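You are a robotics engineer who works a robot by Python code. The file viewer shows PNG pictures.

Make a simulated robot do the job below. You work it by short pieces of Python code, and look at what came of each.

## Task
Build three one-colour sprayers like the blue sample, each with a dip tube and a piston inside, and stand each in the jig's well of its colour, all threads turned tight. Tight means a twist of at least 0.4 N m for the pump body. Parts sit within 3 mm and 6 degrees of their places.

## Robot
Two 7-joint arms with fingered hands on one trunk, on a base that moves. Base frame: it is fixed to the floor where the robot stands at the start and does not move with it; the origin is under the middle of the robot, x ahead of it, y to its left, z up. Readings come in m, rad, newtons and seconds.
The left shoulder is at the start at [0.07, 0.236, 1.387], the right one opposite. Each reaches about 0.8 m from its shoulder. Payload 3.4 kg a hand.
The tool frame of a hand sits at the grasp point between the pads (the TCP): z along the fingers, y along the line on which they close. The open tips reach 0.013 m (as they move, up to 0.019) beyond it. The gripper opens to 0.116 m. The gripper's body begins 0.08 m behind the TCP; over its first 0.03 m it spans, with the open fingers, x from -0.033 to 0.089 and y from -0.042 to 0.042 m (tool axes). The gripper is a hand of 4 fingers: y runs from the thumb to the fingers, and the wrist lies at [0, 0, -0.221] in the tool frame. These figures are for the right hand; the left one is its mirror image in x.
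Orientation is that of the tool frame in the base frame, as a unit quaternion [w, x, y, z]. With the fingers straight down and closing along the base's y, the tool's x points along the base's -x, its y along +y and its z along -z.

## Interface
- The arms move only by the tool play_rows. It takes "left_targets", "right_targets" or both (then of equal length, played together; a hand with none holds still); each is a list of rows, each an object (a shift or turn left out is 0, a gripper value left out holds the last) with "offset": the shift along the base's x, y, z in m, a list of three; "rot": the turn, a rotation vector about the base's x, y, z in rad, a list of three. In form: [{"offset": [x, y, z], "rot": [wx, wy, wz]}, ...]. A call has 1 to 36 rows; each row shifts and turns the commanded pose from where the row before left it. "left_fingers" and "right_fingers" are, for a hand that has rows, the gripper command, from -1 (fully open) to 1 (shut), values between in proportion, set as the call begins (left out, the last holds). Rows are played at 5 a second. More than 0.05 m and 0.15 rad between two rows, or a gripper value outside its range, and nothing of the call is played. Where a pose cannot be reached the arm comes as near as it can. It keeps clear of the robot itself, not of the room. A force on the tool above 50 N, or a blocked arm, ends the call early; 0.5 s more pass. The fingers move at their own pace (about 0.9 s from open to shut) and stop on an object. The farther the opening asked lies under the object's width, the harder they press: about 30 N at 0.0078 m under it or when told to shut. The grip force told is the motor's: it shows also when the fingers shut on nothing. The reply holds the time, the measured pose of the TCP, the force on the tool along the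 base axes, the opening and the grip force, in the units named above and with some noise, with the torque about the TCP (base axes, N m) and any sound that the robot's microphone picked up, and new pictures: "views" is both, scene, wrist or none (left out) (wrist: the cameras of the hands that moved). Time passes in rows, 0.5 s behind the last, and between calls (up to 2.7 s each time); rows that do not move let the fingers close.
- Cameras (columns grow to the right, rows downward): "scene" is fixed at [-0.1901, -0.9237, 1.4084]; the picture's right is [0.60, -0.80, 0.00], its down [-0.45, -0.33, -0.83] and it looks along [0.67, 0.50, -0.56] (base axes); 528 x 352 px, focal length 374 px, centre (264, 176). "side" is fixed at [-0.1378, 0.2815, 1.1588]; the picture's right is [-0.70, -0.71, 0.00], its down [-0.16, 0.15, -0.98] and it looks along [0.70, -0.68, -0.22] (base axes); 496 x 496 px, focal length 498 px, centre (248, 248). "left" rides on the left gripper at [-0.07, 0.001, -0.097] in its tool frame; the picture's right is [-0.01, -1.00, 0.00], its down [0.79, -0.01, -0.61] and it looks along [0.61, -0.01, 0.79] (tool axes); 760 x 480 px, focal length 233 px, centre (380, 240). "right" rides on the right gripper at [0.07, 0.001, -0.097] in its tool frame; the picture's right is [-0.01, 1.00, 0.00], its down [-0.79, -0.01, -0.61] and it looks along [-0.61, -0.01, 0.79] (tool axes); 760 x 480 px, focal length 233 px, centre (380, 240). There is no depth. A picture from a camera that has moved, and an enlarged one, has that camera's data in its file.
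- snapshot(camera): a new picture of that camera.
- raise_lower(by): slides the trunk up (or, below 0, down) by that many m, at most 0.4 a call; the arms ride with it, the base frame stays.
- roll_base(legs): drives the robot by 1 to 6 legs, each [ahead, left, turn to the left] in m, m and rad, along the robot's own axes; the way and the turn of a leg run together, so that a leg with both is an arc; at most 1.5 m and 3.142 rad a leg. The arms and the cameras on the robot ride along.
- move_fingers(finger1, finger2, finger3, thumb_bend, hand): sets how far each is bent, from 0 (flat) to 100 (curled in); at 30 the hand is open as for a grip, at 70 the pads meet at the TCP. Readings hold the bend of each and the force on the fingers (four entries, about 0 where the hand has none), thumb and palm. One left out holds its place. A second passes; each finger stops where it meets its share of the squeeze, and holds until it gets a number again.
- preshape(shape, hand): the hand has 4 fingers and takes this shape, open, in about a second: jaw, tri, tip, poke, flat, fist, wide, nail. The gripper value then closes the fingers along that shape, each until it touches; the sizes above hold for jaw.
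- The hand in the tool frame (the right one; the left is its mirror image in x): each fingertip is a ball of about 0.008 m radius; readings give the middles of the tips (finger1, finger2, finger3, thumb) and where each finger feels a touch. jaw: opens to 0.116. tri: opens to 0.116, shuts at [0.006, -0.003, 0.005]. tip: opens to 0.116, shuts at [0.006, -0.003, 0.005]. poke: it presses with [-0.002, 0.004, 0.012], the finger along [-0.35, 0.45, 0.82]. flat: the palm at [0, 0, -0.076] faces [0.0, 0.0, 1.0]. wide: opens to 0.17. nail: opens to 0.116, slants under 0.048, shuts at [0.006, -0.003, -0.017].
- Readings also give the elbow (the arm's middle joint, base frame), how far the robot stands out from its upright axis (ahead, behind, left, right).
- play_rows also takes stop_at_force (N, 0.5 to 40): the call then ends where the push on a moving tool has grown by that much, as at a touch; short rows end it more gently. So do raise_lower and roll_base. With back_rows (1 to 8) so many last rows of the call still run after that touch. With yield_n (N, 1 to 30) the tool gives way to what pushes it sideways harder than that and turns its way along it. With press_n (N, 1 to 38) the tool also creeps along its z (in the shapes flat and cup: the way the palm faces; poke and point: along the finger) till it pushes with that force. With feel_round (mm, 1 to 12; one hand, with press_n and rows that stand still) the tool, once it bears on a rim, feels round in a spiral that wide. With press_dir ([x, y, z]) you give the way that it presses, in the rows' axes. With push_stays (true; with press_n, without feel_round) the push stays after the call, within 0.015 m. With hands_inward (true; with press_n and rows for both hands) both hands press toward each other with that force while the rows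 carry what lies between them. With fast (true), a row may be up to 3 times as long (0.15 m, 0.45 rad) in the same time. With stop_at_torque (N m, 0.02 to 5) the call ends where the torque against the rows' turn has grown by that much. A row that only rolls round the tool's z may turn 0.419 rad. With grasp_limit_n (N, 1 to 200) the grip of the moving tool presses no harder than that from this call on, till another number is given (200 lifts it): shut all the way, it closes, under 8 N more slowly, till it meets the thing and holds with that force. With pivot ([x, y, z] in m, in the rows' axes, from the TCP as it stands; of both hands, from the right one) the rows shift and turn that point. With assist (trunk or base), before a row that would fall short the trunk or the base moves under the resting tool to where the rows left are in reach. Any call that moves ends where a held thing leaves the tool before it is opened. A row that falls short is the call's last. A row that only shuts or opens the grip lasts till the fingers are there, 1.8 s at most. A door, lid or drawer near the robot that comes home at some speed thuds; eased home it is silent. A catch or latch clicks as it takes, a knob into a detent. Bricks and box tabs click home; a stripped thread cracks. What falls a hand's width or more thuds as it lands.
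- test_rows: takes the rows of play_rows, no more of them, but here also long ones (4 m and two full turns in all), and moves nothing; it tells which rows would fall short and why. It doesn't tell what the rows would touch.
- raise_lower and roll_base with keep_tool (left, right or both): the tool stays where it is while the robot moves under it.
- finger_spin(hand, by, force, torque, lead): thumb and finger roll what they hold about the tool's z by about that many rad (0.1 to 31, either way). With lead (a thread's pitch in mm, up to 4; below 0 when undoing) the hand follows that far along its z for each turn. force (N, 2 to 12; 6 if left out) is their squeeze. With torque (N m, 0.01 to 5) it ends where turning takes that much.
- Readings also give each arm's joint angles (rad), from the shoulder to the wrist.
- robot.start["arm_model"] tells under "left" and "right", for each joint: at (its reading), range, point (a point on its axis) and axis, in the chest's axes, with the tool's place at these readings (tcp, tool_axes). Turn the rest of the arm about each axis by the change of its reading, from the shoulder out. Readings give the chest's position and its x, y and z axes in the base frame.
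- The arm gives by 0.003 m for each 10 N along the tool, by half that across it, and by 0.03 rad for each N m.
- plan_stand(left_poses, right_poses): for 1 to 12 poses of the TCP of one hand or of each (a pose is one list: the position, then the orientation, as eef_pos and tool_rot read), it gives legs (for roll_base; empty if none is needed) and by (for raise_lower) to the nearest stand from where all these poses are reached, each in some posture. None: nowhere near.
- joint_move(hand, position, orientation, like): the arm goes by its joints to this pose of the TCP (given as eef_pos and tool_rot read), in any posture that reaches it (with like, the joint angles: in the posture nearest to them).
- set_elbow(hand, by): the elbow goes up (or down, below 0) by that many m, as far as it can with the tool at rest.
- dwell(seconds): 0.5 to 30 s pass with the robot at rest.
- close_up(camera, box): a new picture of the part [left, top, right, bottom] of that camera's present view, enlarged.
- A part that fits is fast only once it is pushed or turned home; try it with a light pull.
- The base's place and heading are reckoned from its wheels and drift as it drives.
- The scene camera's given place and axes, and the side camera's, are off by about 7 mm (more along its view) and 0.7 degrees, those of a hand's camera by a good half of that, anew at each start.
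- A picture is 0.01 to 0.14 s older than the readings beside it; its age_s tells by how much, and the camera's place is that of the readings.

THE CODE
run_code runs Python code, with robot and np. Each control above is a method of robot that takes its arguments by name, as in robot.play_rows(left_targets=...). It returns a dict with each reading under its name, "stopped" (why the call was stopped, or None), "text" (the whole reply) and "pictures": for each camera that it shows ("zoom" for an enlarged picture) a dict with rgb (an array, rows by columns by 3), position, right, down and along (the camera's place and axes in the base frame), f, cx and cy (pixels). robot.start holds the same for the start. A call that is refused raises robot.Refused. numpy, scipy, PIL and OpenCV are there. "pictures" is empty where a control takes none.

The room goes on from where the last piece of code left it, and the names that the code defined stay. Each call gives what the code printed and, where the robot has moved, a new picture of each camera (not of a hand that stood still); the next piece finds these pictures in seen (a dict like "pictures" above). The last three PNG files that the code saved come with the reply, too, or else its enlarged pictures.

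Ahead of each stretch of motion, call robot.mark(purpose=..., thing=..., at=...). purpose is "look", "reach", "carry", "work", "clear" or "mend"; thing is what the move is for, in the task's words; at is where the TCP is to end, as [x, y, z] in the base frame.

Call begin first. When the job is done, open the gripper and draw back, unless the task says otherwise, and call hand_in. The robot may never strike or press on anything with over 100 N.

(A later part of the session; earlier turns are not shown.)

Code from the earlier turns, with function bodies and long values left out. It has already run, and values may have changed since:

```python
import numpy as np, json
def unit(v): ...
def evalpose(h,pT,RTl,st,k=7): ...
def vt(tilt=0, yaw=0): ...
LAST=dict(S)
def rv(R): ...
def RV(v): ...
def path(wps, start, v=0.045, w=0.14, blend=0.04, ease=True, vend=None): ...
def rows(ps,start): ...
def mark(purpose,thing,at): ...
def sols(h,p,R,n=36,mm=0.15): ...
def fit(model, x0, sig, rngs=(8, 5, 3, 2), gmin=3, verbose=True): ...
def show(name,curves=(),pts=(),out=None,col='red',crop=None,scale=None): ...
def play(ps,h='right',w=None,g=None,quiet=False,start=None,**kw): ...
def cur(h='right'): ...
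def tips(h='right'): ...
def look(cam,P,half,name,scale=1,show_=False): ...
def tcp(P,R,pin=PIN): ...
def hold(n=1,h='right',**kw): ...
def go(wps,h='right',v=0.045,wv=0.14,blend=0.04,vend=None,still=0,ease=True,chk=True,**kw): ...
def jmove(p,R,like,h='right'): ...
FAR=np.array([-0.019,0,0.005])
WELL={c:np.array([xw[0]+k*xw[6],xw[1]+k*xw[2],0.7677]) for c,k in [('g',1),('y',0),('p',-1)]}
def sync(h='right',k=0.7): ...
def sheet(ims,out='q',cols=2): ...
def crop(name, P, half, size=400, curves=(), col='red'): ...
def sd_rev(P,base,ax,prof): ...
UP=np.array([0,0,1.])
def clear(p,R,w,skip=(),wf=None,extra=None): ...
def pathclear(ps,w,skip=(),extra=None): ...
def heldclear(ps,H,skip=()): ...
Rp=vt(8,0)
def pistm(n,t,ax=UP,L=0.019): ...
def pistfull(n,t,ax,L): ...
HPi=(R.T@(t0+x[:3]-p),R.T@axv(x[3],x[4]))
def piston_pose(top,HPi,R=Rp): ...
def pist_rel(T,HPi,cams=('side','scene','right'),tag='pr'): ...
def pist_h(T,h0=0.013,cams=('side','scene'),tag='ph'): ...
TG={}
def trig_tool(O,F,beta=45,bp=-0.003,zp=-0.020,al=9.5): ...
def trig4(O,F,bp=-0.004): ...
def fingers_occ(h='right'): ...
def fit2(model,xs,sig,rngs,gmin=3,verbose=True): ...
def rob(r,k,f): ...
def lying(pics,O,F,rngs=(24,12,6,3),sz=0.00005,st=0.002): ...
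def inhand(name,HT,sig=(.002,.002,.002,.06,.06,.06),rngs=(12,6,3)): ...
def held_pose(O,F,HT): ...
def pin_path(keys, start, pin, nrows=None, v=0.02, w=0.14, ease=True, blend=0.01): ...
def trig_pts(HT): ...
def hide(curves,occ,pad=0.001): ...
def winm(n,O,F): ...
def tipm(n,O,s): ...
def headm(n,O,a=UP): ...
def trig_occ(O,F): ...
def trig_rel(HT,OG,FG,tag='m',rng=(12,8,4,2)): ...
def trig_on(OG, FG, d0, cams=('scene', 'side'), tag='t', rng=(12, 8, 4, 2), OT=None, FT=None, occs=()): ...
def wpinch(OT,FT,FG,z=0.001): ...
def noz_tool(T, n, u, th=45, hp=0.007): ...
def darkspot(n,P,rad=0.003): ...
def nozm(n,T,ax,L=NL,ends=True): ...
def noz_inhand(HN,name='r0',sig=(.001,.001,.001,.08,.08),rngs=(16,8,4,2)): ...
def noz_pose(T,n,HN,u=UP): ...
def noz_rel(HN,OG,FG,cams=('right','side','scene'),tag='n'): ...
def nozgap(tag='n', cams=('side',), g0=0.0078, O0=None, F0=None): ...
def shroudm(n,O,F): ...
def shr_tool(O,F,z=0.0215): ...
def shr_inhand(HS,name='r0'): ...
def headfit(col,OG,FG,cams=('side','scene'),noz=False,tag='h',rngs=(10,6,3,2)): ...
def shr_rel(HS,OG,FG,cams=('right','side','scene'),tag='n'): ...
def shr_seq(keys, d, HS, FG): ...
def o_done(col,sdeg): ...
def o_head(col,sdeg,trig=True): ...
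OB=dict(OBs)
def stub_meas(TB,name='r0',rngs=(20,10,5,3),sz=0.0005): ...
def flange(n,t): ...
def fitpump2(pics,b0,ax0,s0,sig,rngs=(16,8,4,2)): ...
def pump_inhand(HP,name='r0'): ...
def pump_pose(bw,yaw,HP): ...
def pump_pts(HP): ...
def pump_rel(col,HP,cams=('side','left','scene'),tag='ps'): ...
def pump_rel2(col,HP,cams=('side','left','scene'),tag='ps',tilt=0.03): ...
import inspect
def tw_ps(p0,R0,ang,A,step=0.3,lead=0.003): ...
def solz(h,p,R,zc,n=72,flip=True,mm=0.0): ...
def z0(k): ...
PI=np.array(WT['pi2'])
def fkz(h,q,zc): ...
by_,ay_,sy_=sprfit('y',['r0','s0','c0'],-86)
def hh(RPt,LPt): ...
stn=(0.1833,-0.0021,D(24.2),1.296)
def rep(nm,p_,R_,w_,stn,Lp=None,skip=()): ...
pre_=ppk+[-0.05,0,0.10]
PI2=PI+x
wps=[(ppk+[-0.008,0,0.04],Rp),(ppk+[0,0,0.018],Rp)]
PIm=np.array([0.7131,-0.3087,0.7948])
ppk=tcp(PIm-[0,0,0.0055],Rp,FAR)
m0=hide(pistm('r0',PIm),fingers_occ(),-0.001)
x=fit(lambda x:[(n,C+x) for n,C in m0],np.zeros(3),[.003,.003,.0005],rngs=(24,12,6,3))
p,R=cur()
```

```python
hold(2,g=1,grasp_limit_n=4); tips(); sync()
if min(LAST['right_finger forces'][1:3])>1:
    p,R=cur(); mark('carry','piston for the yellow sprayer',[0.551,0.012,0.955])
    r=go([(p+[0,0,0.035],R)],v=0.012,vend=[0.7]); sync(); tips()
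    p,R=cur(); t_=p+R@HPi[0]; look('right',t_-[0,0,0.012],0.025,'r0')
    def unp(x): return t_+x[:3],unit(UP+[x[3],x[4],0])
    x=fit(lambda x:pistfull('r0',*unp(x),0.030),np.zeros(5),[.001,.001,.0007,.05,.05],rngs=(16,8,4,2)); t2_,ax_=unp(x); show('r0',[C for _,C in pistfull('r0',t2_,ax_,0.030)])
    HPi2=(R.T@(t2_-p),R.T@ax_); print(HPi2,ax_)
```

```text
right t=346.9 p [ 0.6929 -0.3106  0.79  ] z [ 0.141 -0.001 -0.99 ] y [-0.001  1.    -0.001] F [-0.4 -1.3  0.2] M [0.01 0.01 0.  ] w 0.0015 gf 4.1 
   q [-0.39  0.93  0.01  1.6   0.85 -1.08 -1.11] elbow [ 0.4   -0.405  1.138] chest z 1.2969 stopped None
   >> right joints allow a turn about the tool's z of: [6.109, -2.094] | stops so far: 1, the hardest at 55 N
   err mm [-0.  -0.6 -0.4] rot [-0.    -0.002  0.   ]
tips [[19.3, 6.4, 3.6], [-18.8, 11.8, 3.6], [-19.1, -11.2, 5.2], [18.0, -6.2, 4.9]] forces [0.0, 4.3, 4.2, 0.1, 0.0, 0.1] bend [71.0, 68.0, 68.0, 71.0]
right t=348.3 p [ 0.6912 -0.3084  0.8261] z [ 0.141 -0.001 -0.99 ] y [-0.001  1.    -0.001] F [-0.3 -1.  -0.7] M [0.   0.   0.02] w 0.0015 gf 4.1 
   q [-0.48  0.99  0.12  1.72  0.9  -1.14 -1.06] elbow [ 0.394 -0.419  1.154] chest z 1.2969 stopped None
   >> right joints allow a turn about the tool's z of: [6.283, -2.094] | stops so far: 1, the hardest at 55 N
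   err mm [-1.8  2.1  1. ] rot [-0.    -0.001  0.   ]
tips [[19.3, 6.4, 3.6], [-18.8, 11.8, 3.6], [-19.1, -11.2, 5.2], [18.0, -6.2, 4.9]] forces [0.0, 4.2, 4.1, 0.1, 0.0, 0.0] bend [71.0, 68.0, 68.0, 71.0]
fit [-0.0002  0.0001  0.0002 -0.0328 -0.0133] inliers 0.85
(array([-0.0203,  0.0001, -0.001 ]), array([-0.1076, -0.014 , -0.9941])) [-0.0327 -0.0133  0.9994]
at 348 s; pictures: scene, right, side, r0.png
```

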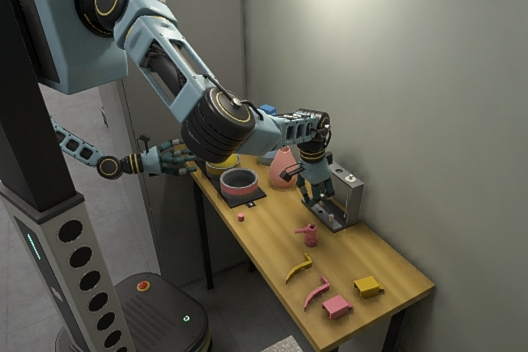

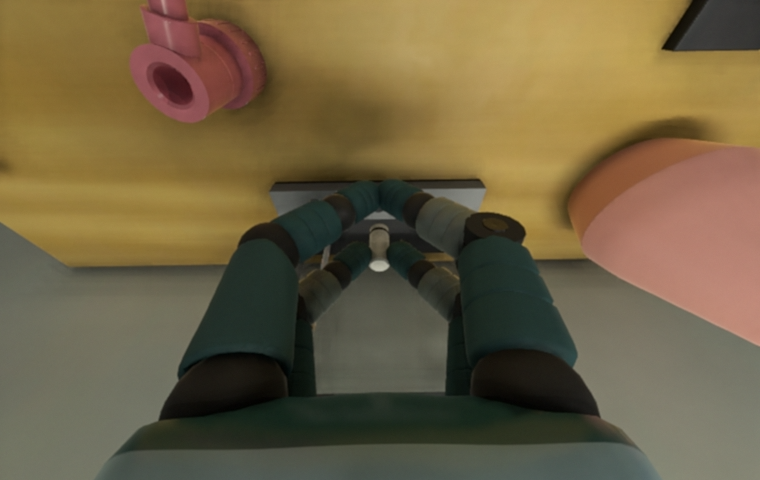

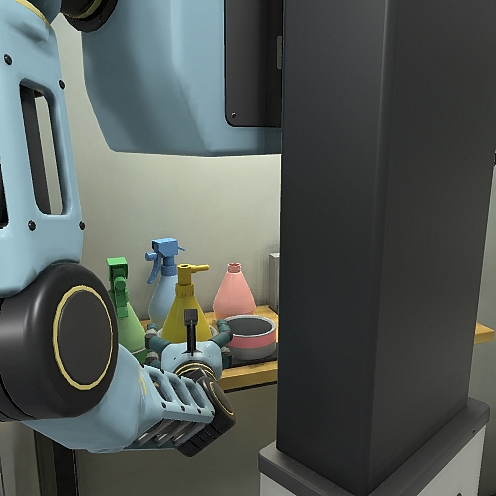

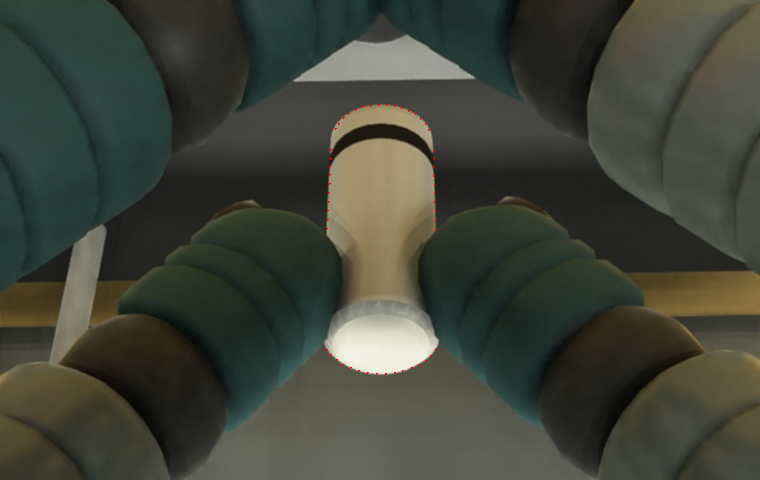

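```python
HPi=HPi2
def pist_R(HPi,yaw=0):
    R=vt(8,yaw); a=R@HPi[1]; return RV(np.cross(a,UP))@R
Ty=np.array([by_[0],by_[1],WELL['y'][2]+0.169]); Rpi=pist_R(HPi)
ph,_=piston_pose(Ty+[0,0,0.037],HPi,Rpi); print(ph)
p,R=cur()
wps=[(p+[-0.035,0,0.07],R),(np.array([0.59,-0.20,0.99]),Rpi),(ph+[0,-0.02,0.018],Rpi),(ph,Rpi)]
ps=path(wps,cur(),v=0.04,blend=[0.04,0.06,0.015,0]); 
Hh=[[*(HPi[0]-HPi[1]*l),0.006] for l in (0.005,0.015,0.025)]
print(len(ps),pathclear(ps,0.005,skip=('pis',)),heldclear(ps,Hh,skip=('pis',)))
mark('carry','piston for the yellow sprayer',ph)
r=go(wps,v=0.04,blend=[0.04,0.06,0.015,0]); sync(); tips()
d=pist_rel(Ty,HPi)
```

```text
[0.5514 0.0128 0.9705]
14 {'ybot': 22} {'ybot': 6}
right t=352.4 p [0.5542 0.0126 0.9688] z [ 0.107 -0.012 -0.994] y [-0.     1.    -0.012] F [ 0.1  0.5 -0.2] M [ 0.    0.   -0.01] w 0.0014 gf 4.0 
   q [ 0.63  0.74 -1.04  2.27  0.84 -1.85  0.08] elbow [ 0.538 -0.282  1.128] chest z 1.2972 stopped None
   >> right joints allow a turn about the tool's z of: [2.967, -3.316] | stops so far: 1, the hardest at 55 N
   err mm [ 2.9 -0.2 -1.7] rot [0.002 0.001 0.   ]
tips [[19.3, 6.4, 3.6], [-19.1, 10.3, 4.3], [-19.1, -11.2, 5.2], [18.0, -5.0, 3.8]] forces [0.0, 4.0, 4.1, 0.1, 0.1, 0.0] bend [71.0, 68.0, 68.0, 71.0]
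side pump [0.  0.1] piston [-0.7 -3.4] rel [-1.   2.6] e1 [-0.23 -0.97  0.  ] e2 [ 0.25 -0.06  0.97]
scene pump [-2.1  2.7] piston [1.6 4.5] rel [5.6 7.3] e1 [ 0.93 -0.37  0.  ] e2 [0.16 0.4  0.9 ]
right pump [ 0.5 -0.9] piston [-0.1  0.3] rel [-0.5  6.4] e1 [-0.02 -1.    0.  ] e2 [ 0.78 -0.02  0.62]
piston bottom - bore top [5.6 0.6 3.8] res [-0.8  2.4 -0.6 -2.8 -0.2  0.3]
at 352 s; pictures: scene, right, side, q.png
```

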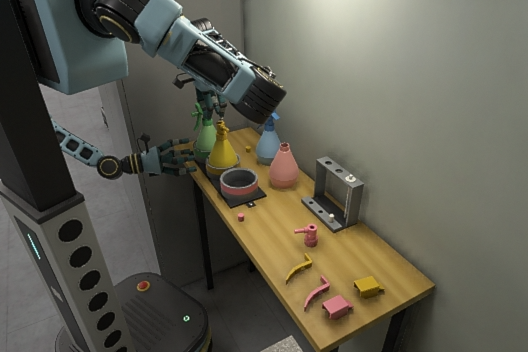

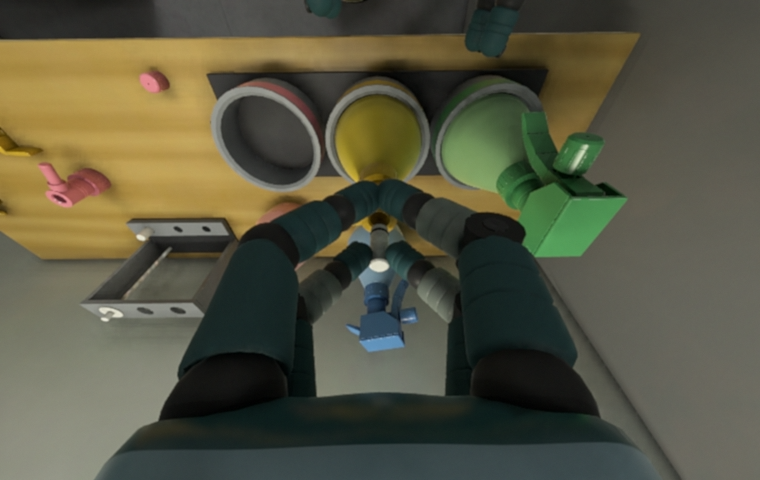

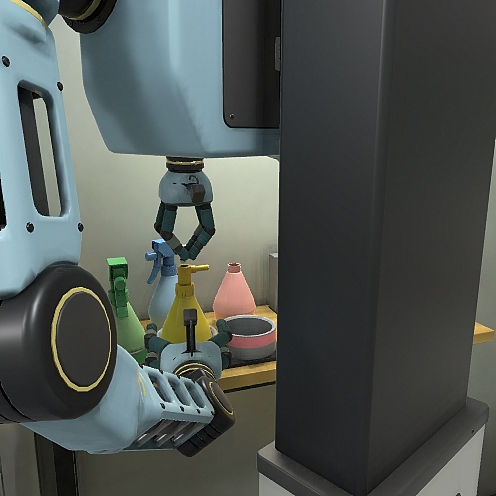

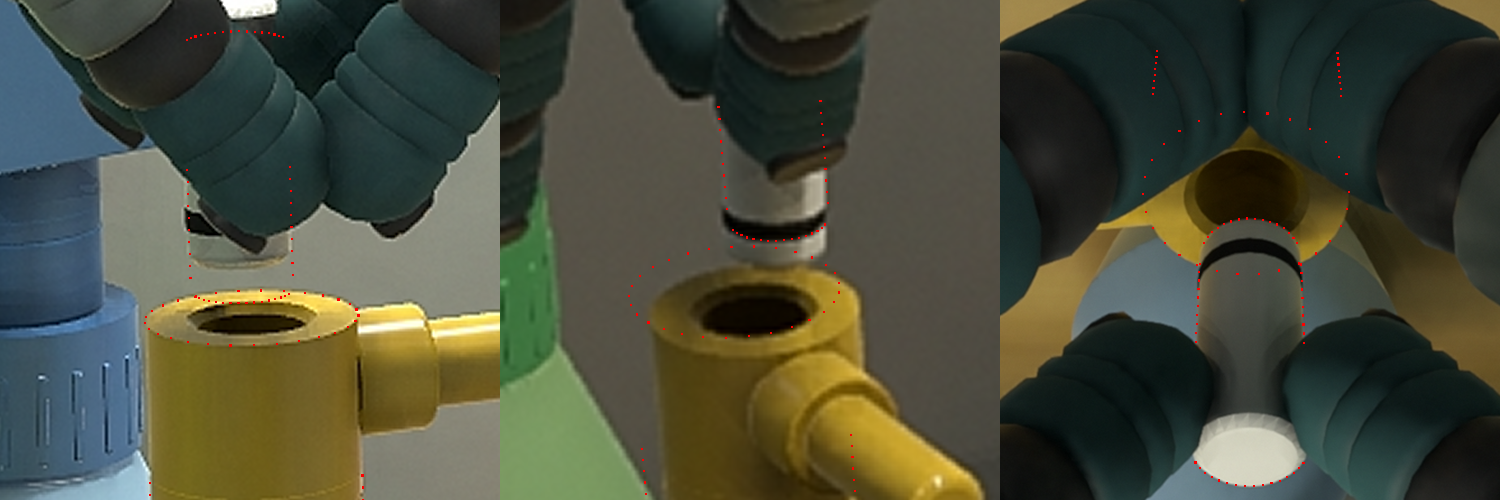

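```python
src=inspect.getsource(pist_rel).replace("tag='pr')","tag='pr',rngs=(5,3,2))").replace("rngs=(14,8,4,2)","rngs=rngs").replace("lambda d:boremodel(n,T+d)","lambda d:[(k,C+d) for k,C in hide(boremodel(n,T),fingers_occ(),0.0)]").replace("lambda d:pistfull(n,t+d,ax,PL)[1:]","lambda d:[(k,C+d) for k,C in hide(pistfull(n,t,ax,PL)[1:],fingers_occ(),-0.001)]").replace("def pist_rel","def pist_rel2")
exec(src)
d=pist_rel2(Ty,HPi)
```

```text
side pump [0.  0.1] piston [-0.7  0.8] rel [-1.1  6.8] e1 [-0.23 -0.97  0.  ] e2 [ 0.25 -0.06  0.97]
scene pump [0.  0.4] piston [ 1.  -0.6] rel [2.9 4.5] e1 [ 0.93 -0.37  0.  ] e2 [0.16 0.4  0.9 ]
right pump [ 0.4 -0.8] piston [-0.1  0.3] rel [-0.5  6.4] e1 [-0.02 -1.    0.  ] e2 [ 0.78 -0.02  0.62]
piston bottom - bore top [3.5 0.2 5.4] res [ 0.1 -0.7  0.3  1.   0.2 -0.3]
at 352 s; pictures: q.png
```

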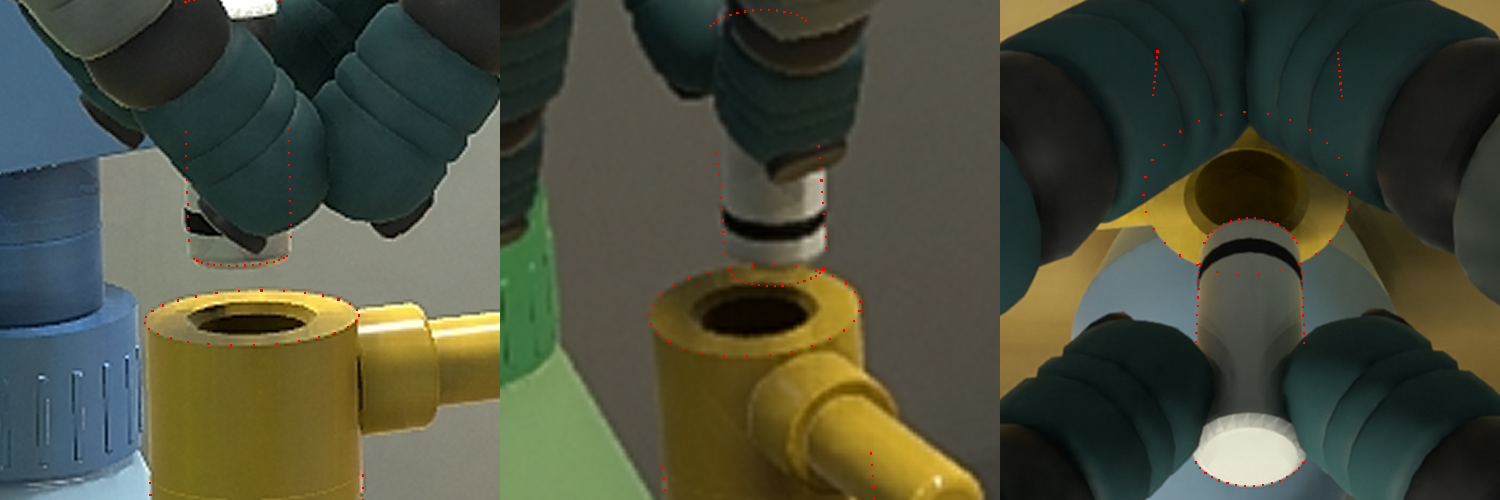

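```python
p,R=cur(); r=play([(p+[-0.002,-0.0003,-0.0015],R),(p+[-0.003,-0.0005,-0.004],R)]); sync()
d=pist_rel2(Ty,HPi)
```

```text
right t=353.2 p [0.5492 0.0128 0.9658] z [ 0.107 -0.012 -0.994] y [-0.     1.    -0.012] F [0.6 0.4 0.7] M [-0.07  0.01  0.03] w 0.0014 gf 4.0 
   q [ 0.62  0.74 -1.05  2.28  0.83 -1.85  0.09] elbow [ 0.534 -0.284  1.127] chest z 1.2972 stopped None
   >> right joints allow a turn about the tool's z of: [2.967, -3.316] | stops so far: 1, the hardest at 55 N
   err mm [-1.1  0.6  0.5] rot [0.001 0.001 0.   ]
side pump [0.  0.1] piston [-0.4 -0.4] rel [0.1 1.1] e1 [-0.23 -0.97  0.  ] e2 [ 0.25 -0.06  0.97]
scene pump [-0.   0.5] piston [0.9 1.3] rel [-0.7  2.4] e1 [ 0.93 -0.37  0.  ] e2 [0.16 0.4  0.9 ]
right pump [ 0.2 -0.4] piston [-0.1  0.3] rel [-0.2  0.7] e1 [-0.02 -1.    0.  ] e2 [ 0.76 -0.01  0.65]
piston bottom - bore top [-0.7  0.2  2. ] res [-0.2  0.6 -0.1 -0.6 -0.1  0. ]
at 353 s; pictures: scene, right, side, q.png
```

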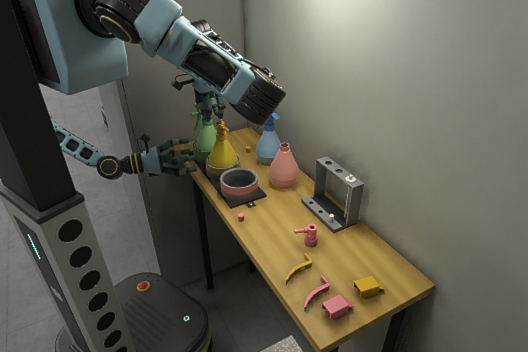

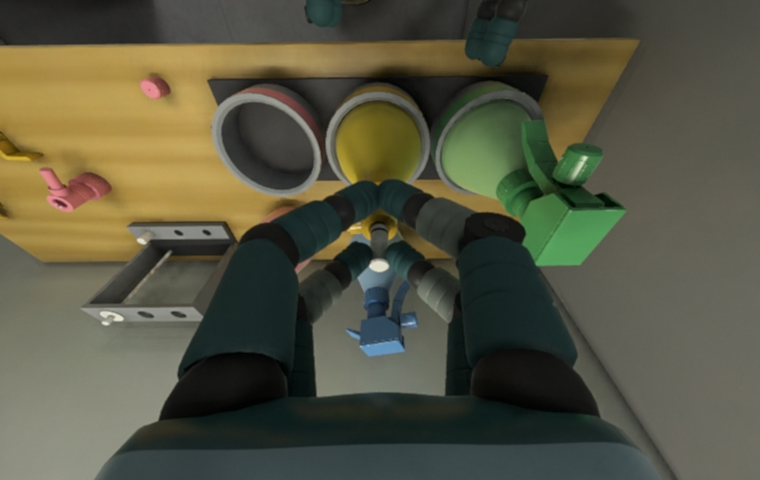

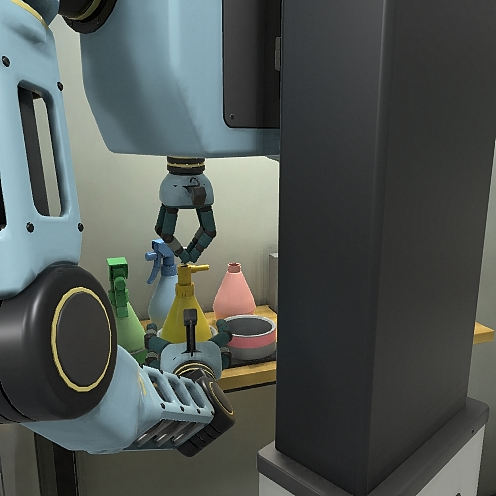

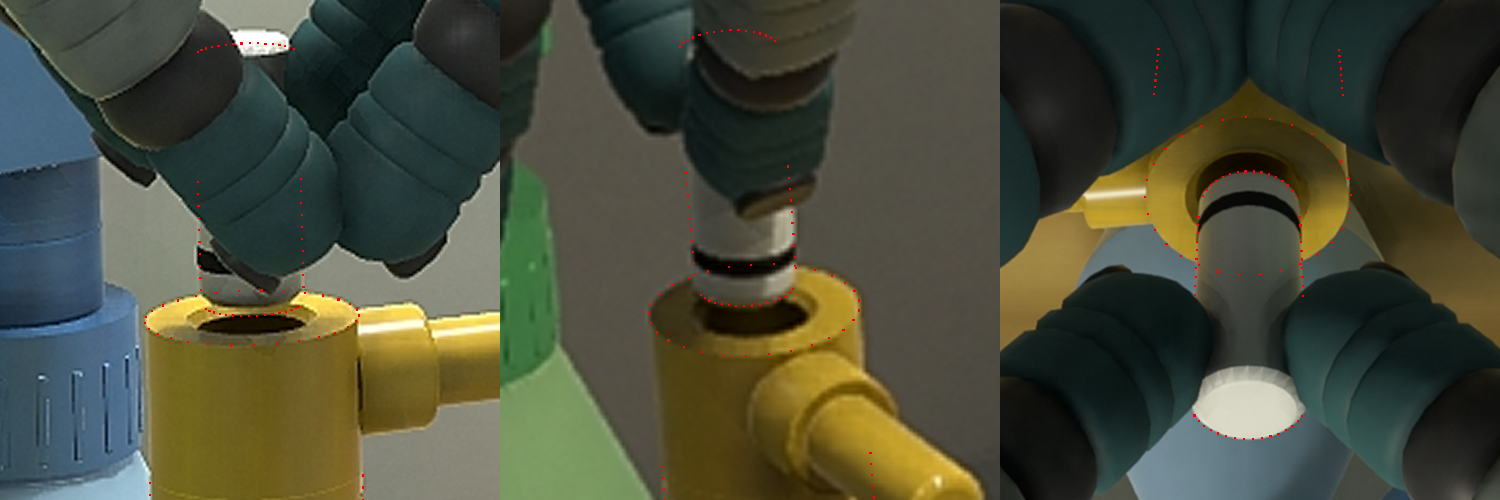

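```python
p,R=cur(); mark('carry','piston for the yellow sprayer',p+[0.0007,0,-0.015])
r=play([(p+[0.0005,-0.0001,-0.003],R),(p+[0.0006,-0.0002,-0.007],R),(p+[0.0006,-0.0002,-0.011],R),(p+[0.0006,-0.0002,-0.0148],R)],stop_at_force=3); sync(); tips()
ims=[]
for cam in ('side','scene','right','left'):
    look(cam,Ty,0.03,'v'+cam); ims.append(crop('v'+cam,Ty,0.028,400))
sheet(ims,'q',4)
```

```text
right t=354.6 p [0.551  0.0128 0.9509] z [ 0.107 -0.012 -0.994] y [-0.     1.    -0.012] F [ 0.3  0.1 -0.7] M [-0.04 -0.02 -0.04] w 0.0014 gf 4.2 
   q [ 0.6   0.74 -1.07  2.25  0.79 -1.8   0.08] elbow [ 0.535 -0.289  1.129] chest z 1.2972 stopped None
   >> right joints allow a turn about the tool's z of: [3.142, -3.316] | stops so far: 1, the hardest at 55 N
   err mm [0.8 0.4 0. ] rot [0.001 0.    0.   ]
tips [[19.3, 6.4, 3.6], [-19.1, 10.3, 4.3], [-19.1, -11.2, 5.2], [18.0, -5.0, 3.8]] forces [0.0, 4.1, 3.9, 0.0, 0.0, 0.0] bend [71.0, 68.0, 68.0, 71.0]
at 355 s; pictures: scene, right, side, q.png
```

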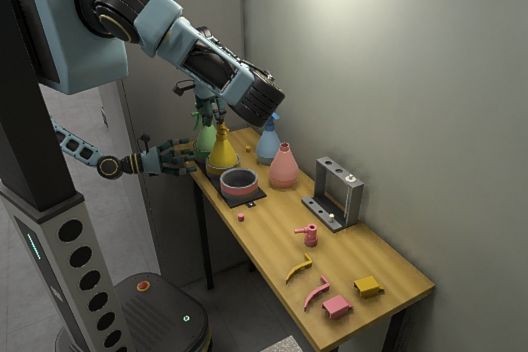

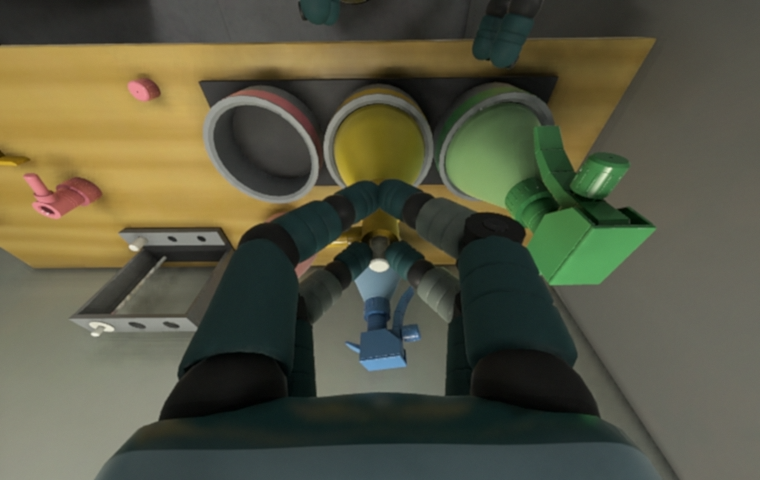

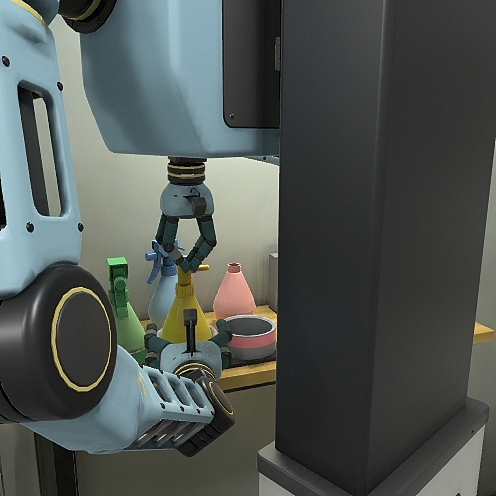

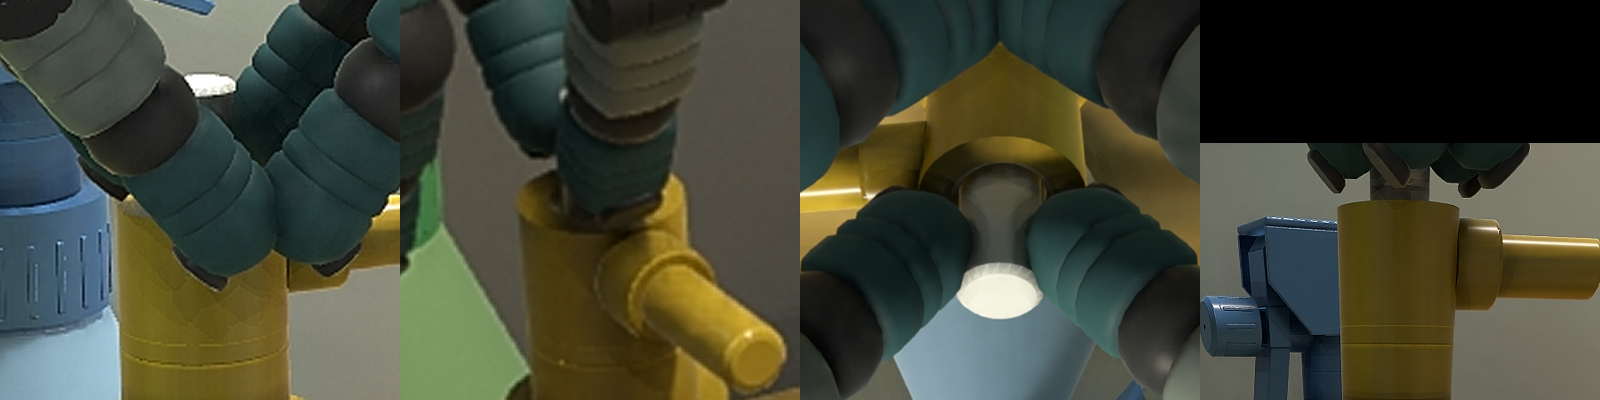

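```python
mark('clear','piston for the yellow sprayer',cur()[0]+[0,0,0.03])
hold(1,w=0.02); sync()
look('right',Ty,0.03,'r0'); show('r0')
Oy,Fy=TG['y']; pt_,Rt_=trig_tool(Oy,Fy,45,-0.0025); print(pt_,Rt_[:,2],Rt_[:,0])
print({k:round(1000*v) for k,v in clear(pt_,Rt_,0.02).items() if v<0.04})
for q,e in sols('right',pt_,Rt_,36,0.1): print(np.round(q,2),np.round(e,3))
```

```text
right t=355.5 p [0.5508 0.0127 0.9508] z [ 0.107 -0.012 -0.994] y [-0.     1.    -0.012] F [-0.3 -0.5  0. ] M [0.02 0.03 0.  ] w 0.0191 gf 0.0 
   q [ 0.6   0.74 -1.07  2.25  0.79 -1.8   0.08] elbow [ 0.535 -0.289  1.129] chest z 1.2972 stopped None
   >> right joints allow a turn about the tool's z of: [3.142, -3.316] | stops so far: 1, the hardest at 55 N
   err mm [ 0.1  0.  -0.1] rot [0. 0. 0.]
[ 0.5344 -0.4447  0.788 ] [-0.7033 -0.0736 -0.7071] [-0.7033 -0.0736  0.7071]
{'table': 3, 'rack': 38, 'ppump': 15, 'ytr': 6, 'ptr': 12}
[ 0.97  1.08 -2.34  0.84  2.29 -1.26 -1.8 ] [ 0.535 -0.358  1.197]
[ 0.97  1.08 -2.34  0.84 -0.85  1.26  1.35] [ 0.535 -0.358  1.197]
[ 0.83  1.13 -2.06  0.84  2.12 -1.31 -1.75] [ 0.524 -0.368  1.193]
[ 0.83  1.13 -2.06  0.84 -1.02  1.31  1.39] [ 0.524 -0.368  1.193]
[ 0.66  1.15 -1.75  0.84  1.95 -1.38 -1.72] [ 0.511 -0.376  1.186]
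[ 0.66  1.15 -1.75  0.84 -1.19  1.38  1.42] [ 0.511 -0.376  1.186]
[ 0.48  1.15 -1.42  0.84  1.79 -1.44 -1.7 ] [ 0.499 -0.381  1.177]
[ 0.48  1.15 -1.42  0.84 -1.36  1.44  1.44] [ 0.499 -0.381  1.177]
[ 0.31  1.13 -1.11  0.84  1.62 -1.51 -1.69] [ 0.487 -0.384  1.168]
[ 0.31  1.13 -1.11  0.84 -1.52  1.51  1.45] [ 0.487 -0.384  1.168]
[ 0.17  1.09 -0.82  0.84  1.46 -1.57 -1.7 ] [ 0.475 -0.385  1.157]
[ 0.17  1.09 -0.82  0.84 -1.68  1.57  1.45] [ 0.475 -0.385  1.157]
[ 0.07  1.03 -0.58  0.84  1.3  -1.64 -1.71] [ 0.465 -0.383  1.145]
[ 0.07  1.03 -0.58  0.84 -1.84  1.64  1.43] [ 0.465 -0.383  1.145]
[ 0.    0.97 -0.37  0.84  1.14 -1.7  -1.73] [ 0.455 -0.379  1.133]
[ 0.    0.97 -0.37  0.84 -2.    1.7   1.41] [ 0.455 -0.379  1.133]
[-0.03  0.89 -0.18  0.84  0.97 -1.76 -1.76] [ 0.448 -0.373  1.12 ]
[-0.03  0.89 -0.18  0.84 -2.17  1.76  1.38] [ 0.448 -0.373  1.12 ]
[-0.04  0.82 -0.02  0.84  0.8  -1.81 -1.81] [ 0.441 -0.364  1.109]
[-0.04  0.82 -0.02  0.84 -2.34  1.81  1.33] [ 0.441 -0.364  1.109]
[-0.04  0.74  0.14  0.84  0.63 -1.86 -1.86] [ 0.437 -0.353  1.097]
[-0.04  0.74  0.14  0.84 -2.51  1.86  1.28] [ 0.437 -0.353  1.097]
[-0.02  0.67  0.28  0.84  0.45 -1.89 -1.92] [ 0.435 -0.341  1.087]
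[-0.02  0.67  0.28  0.84 -2.69  1.89  1.22] [ 0.435 -0.341  1.087]
[ 0.23  0.37  0.95  0.84 -0.47 -1.89 -2.27] [ 0.456 -0.272  1.061]
[0.23 0.37 0.95 0.84 2.67 1.89 0.87] [ 0.456 -0.272  1.061]
[ 0.3   0.33  1.09  0.84 -0.65 -1.85 -2.33] [ 0.465 -0.259  1.061]
[0.3  0.33 1.09 0.84 2.49 1.85 0.81] [ 0.465 -0.259  1.061]
[ 0.37  0.3   1.22  0.84 -0.83 -1.81 -2.38] [ 0.476 -0.247  1.064]
[0.37 0.3  1.22 0.84 2.31 1.81 0.76] [ 0.476 -0.247  1.064]
[ 0.44  0.28  1.36  0.84 -1.   -1.75 -2.42] [ 0.488 -0.238  1.069]
[0.44 0.28 1.36 0.84 2.14 1.75 0.72] [ 0.488 -0.238  1.069]
[ 0.52  0.27  1.5   0.84 -1.16 -1.69 -2.45] [ 0.5   -0.23   1.076]
[0.52 0.27 1.5  0.84 1.98 1.69 0.69] [ 0.5   -0.23   1.076]
[ 0.6   0.27  1.63  0.84 -1.33 -1.63 -2.47] [ 0.512 -0.224  1.084]
[0.6  0.27 1.63 0.84 1.82 1.63 0.67] [ 0.512 -0.224  1.084]
[ 0.68  0.28  1.77  0.84 -1.49 -1.56 -2.49] [ 0.524 -0.221  1.094]
[0.68 0.28 1.77 0.84 1.65 1.56 0.66] [ 0.524 -0.221  1.094]
[ 0.75  0.3   1.91  0.84 -1.65 -1.5  -2.49] [ 0.536 -0.22   1.105]
[0.75 0.3  1.91 0.84 1.49 1.5  0.66] [ 0.536 -0.22   1.105]
[ 0.82  0.33  2.04  0.84 -1.81 -1.43 -2.48] [ 0.547 -0.222  1.117]
[0.82 0.33 2.04 0.84 1.33 1.43 0.67] [ 0.547 -0.222  1.117]
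[ 0.89  0.37  2.18  0.84 -1.98 -1.37 -2.45] [ 0.556 -0.226  1.129]
[0.89 0.37 2.18 0.84 1.17 1.37 0.69] [ 0.556 -0.226  1.129]
[ 0.96  0.41  2.31  0.84 -2.14 -1.31 -2.42] [ 0.564 -0.233  1.141]
[0.96 0.41 2.31 0.84 1.   1.31 0.72] [ 0.564 -0.233  1.141]
[ 1.01  0.47  2.44  0.84 -2.32 -1.25 -2.38] [ 0.57  -0.241  1.153]
[1.01 0.47 2.44 0.84 0.82 1.25 0.76] [ 0.57  -0.241  1.153]
at 356 s; pictures: scene, right, side, r0.png
```

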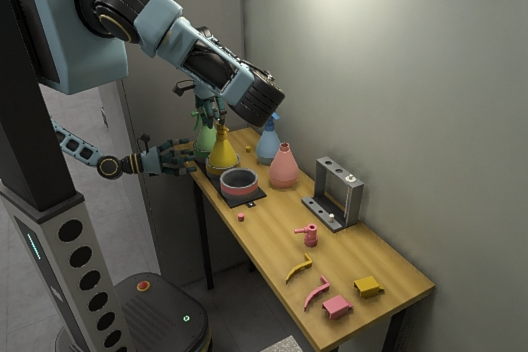

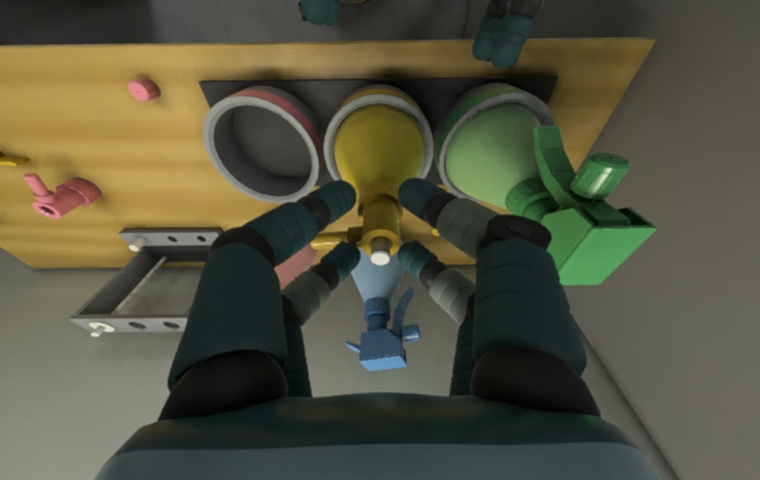

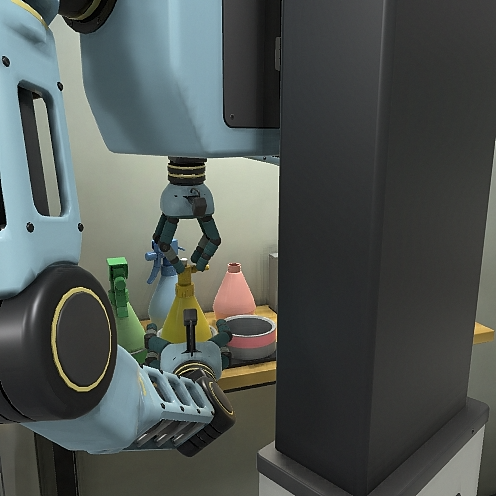

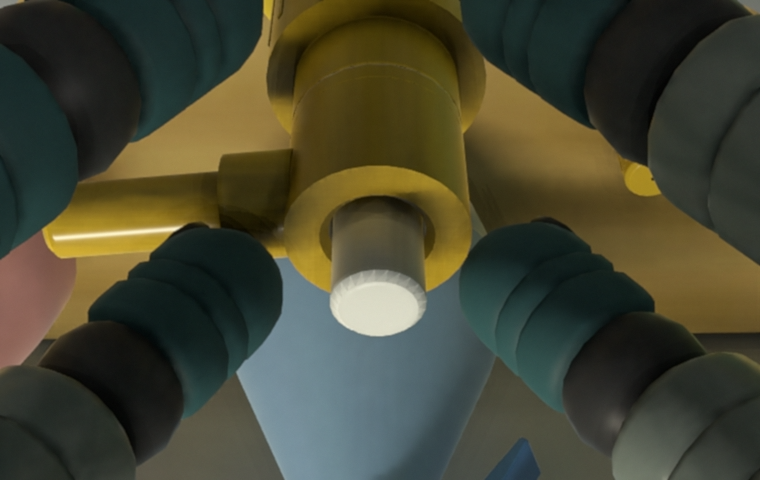

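```python
OB['pis']=lambda P:sd_rev(P,z0('pi3'),UP,[(0,.00575),(.034,.00575)])
p,R=cur(); mixR=lambda A,B_,t:RV(rv(B_@A.T)*t)@A
pre_=pt_+[0,0,0.035]
wps=[(p+[0,0,0.032],R),(np.array([0.555,-0.15,0.975]),mixR(R,Rt_,0.1)),(np.array([0.535,-0.39,0.89]),mixR(R,Rt_,0.75)),(pre_,Rt_)]
ps=path(wps,cur(),v=0.045,blend=[0.02,0.08,0.05,0]); print(len(ps),pathclear(ps[1:],0.02)); print(robot.test_rows(right_targets=rows(ps,cur()))['text'])
print([round(evalpose('right',a,b,stn)[0],2) for a,b in ps])
```

```text
15 {'ppump': 29, 'ytr': 25}
every row is in reach
right fingertips at the last pose, as now bent (base frame): [[0.295, -0.605, 0.834], [0.322, -0.612, 0.808], [0.31, -0.646, 0.807], [0.285, -0.638, 0.833]]
[np.float64(0.25), np.float64(0.17), np.float64(0.09), np.float64(0.04), np.float64(0.03), np.float64(0.06), np.float64(0.14), np.float64(0.26), np.float64(0.4), np.float64(0.56), np.float64(0.74), np.float64(0.47), np.float64(0.59), np.float64(0.55), np.float64(0.49)]
at 356 s; pictures: scene, side
```

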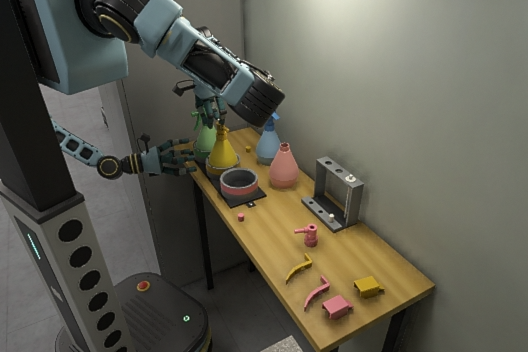

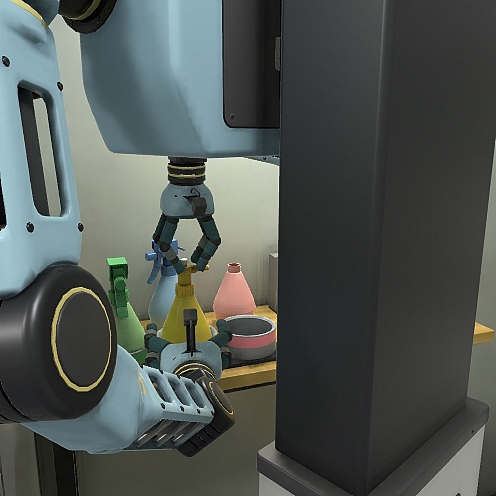

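```python
wps=[(p+[0,0,0.030],R),(np.array([0.585,-0.13,0.97]),mixR(R,Rt_,0.15)),(np.array([0.535,-0.39,0.89]),mixR(R,Rt_,0.75)),(pre_,Rt_)]
ps=path(wps,cur(),v=0.045,blend=[0.02,0.08,0.05,0]); print(len(ps),pathclear(ps[1:],0.02)); print([float(round(evalpose('right',a,b,stn)[0],2)) for a,b in ps])
mark('reach','yellow trigger',pt_)
r=go(wps,v=0.045,blend=[0.02,0.08,0.05,0]); sync()
pist_h(np.array([by_[0],by_[1],Ty[2]]))
look('right',Oy+Fy@[0.024,0,-0.02],0.05,'r0'); O2,F2,mm=lying(['r0'],Oy,Fy); show('r0',[C for _,C in mm],scale=1.4); print(O2-Oy)
```

```text
15 {'ppump': 29, 'ytr': 25}
[0.25, 0.19, 0.16, 0.15, 0.17, 0.21, 0.27, 0.36, 0.47, 0.6, 0.76, 0.47, 0.59, 0.55, 0.49]
right t=359.4 p [ 0.5344 -0.448   0.823 ] z [-0.702 -0.074 -0.709] y [-0.104  0.995 -0.001] F [ 0.   0.  -0.3] M [0.01 0.03 0.  ] w 0.0196 gf 0.1 
   q [ 0.21  1.29 -1.02  1.07  1.66 -1.52 -1.62] elbow [ 0.477 -0.409  1.199] chest z 1.297 stopped None
   >> right joints allow a turn about the tool's z of: [4.538, -1.396] | stops so far: 1, the hardest at 55 N
   err mm [-0.1 -3.3 -0. ] rot [-0.001 -0.002 -0.   ]
side pump [-0.  0.] across -0.1 proud 12.4
scene pump [-0.1  0.4] across 0.3 proud 12.2
fit [ 0.6 -0.2  0. ] [-0.  -0.  -0.1] [] inliers 0.63
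window [ 0.565  -0.4427  0.7686] heading -93.6
[ 0.0006 -0.0002  0.    ]
at 359 s; pictures: scene, right, side, q.png, r0.png
```

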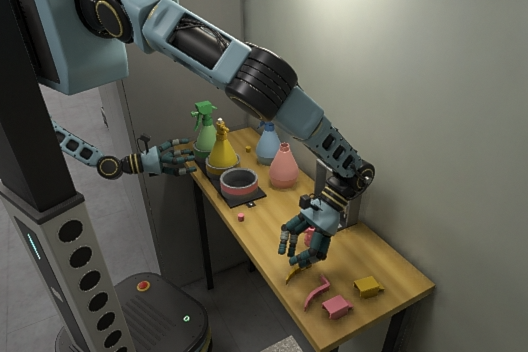

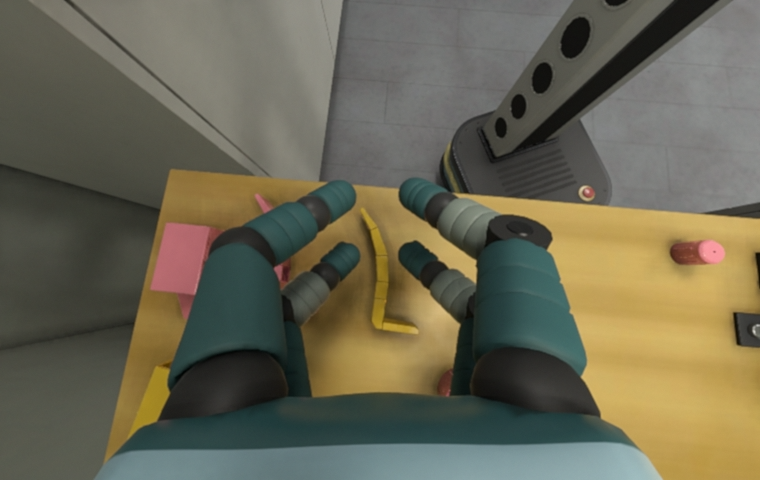

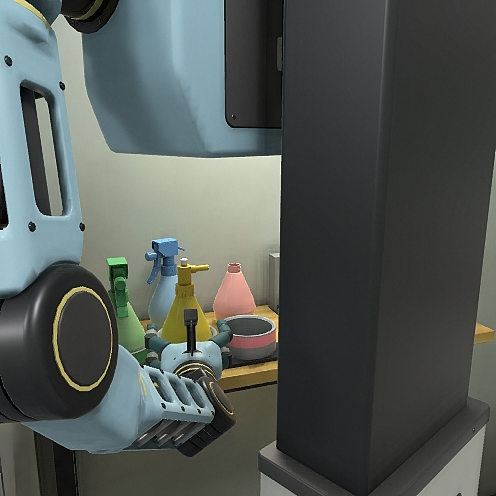

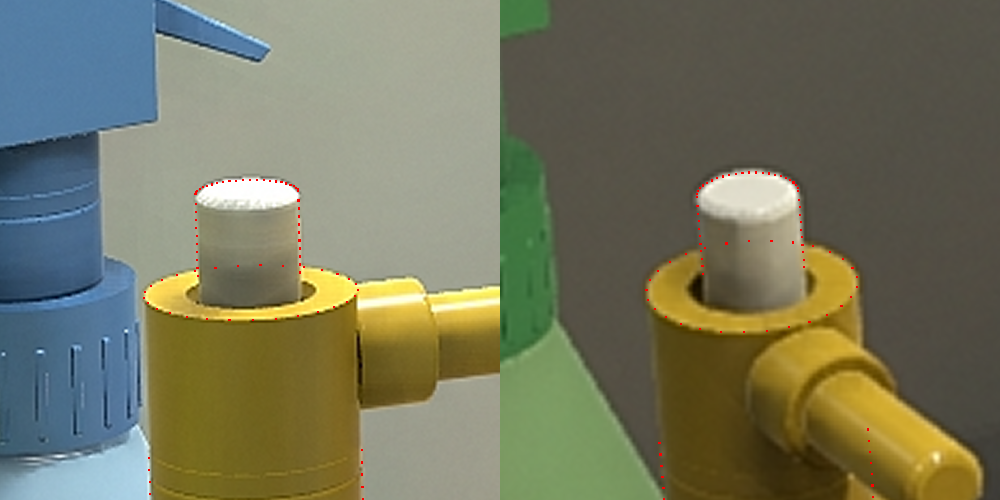

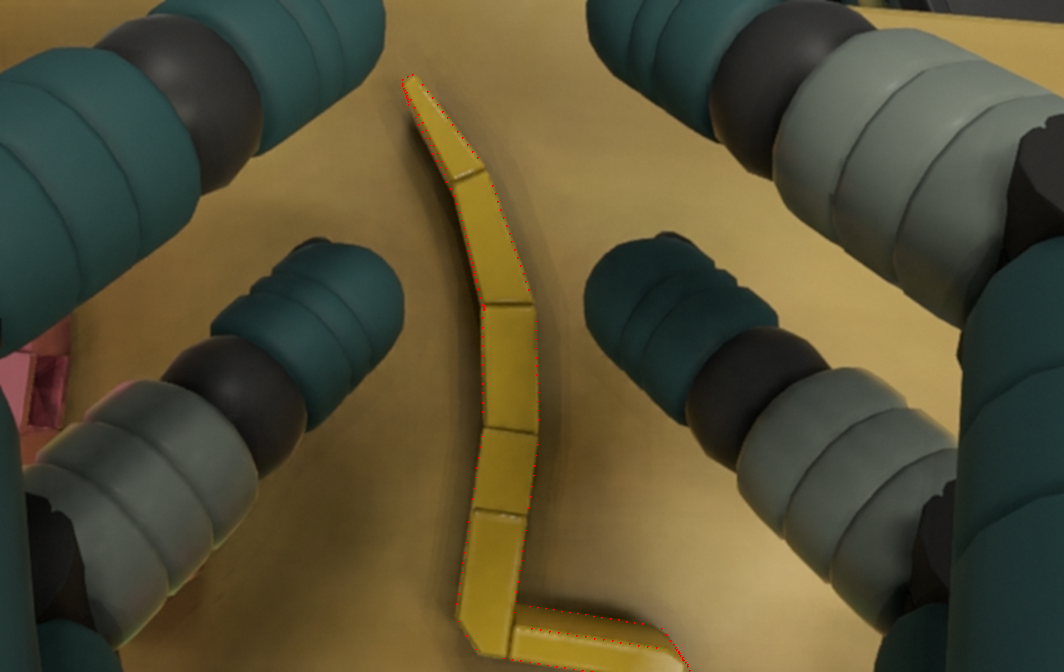

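```python
pt_,Rt_=trig_tool(O2,F2,45,-0.0025)
r=go([(pt_+[0,0,0.012],Rt_),(pt_+[0,0,0.0005],Rt_)],v=0.012,blend=0.005,vend=[0.25,0.6]); sync(); tips()
look('right',O2+F2@[0.024,0,-0.02],0.045,'r0'); O3,F3,mm=lying(['r0'],O2,F2,rngs=(16,8,4,2),sz=0.001); show('r0',[C for _,C in mm],scale=1.4); print(O3-O2)
p,R=cur(); print('tips in trigger frame',np.round(1000*((p+np.array(LAST['right_fingertips'])@R.T)-O3)@F3,1).tolist())
```

```text
right t=360.8 p [ 0.5332 -0.4439  0.79  ] z [-0.704 -0.071 -0.707] y [-0.103  0.995  0.003] F [-0.2 -0.8 -0.4] M [0.04 0.01 0.01] w 0.0196 gf 0.1 
   q [ 0.25  1.14 -1.03  0.88  1.59 -1.52 -1.67] elbow [ 0.482 -0.385  1.171] chest z 1.297 stopped None
   >> right joints allow a turn about the tool's z of: [4.538, -1.222] | stops so far: 1, the hardest at 55 N
   err mm [-1.8  0.9  1.4] rot [0.003 0.    0.   ]
tips [[18.7, 18.8, 5.3], [-18.7, 18.9, 4.1], [-19.1, -18.2, 5.1], [18.3, -18.2, 5.1]] forces [0.0, 0.0, 0.1, 0.0, 0.0, 0.0] bend [63.0, 63.0, 63.0, 64.0]
fit [-0.9 -1.4  0.2] [-0.   0.   0.2] [] inliers 0.59
window [ 0.564  -0.4441  0.7688] heading -93.4
[-0.001  -0.0014  0.0002]
tips in trigger frame [[10.0, -30.2, -50.0], [5.5, -4.6, -23.1], [42.2, -3.6, -17.5], [46.5, -30.1, -43.6]]
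at 361 s; pictures: scene, right, side, r0.png
```

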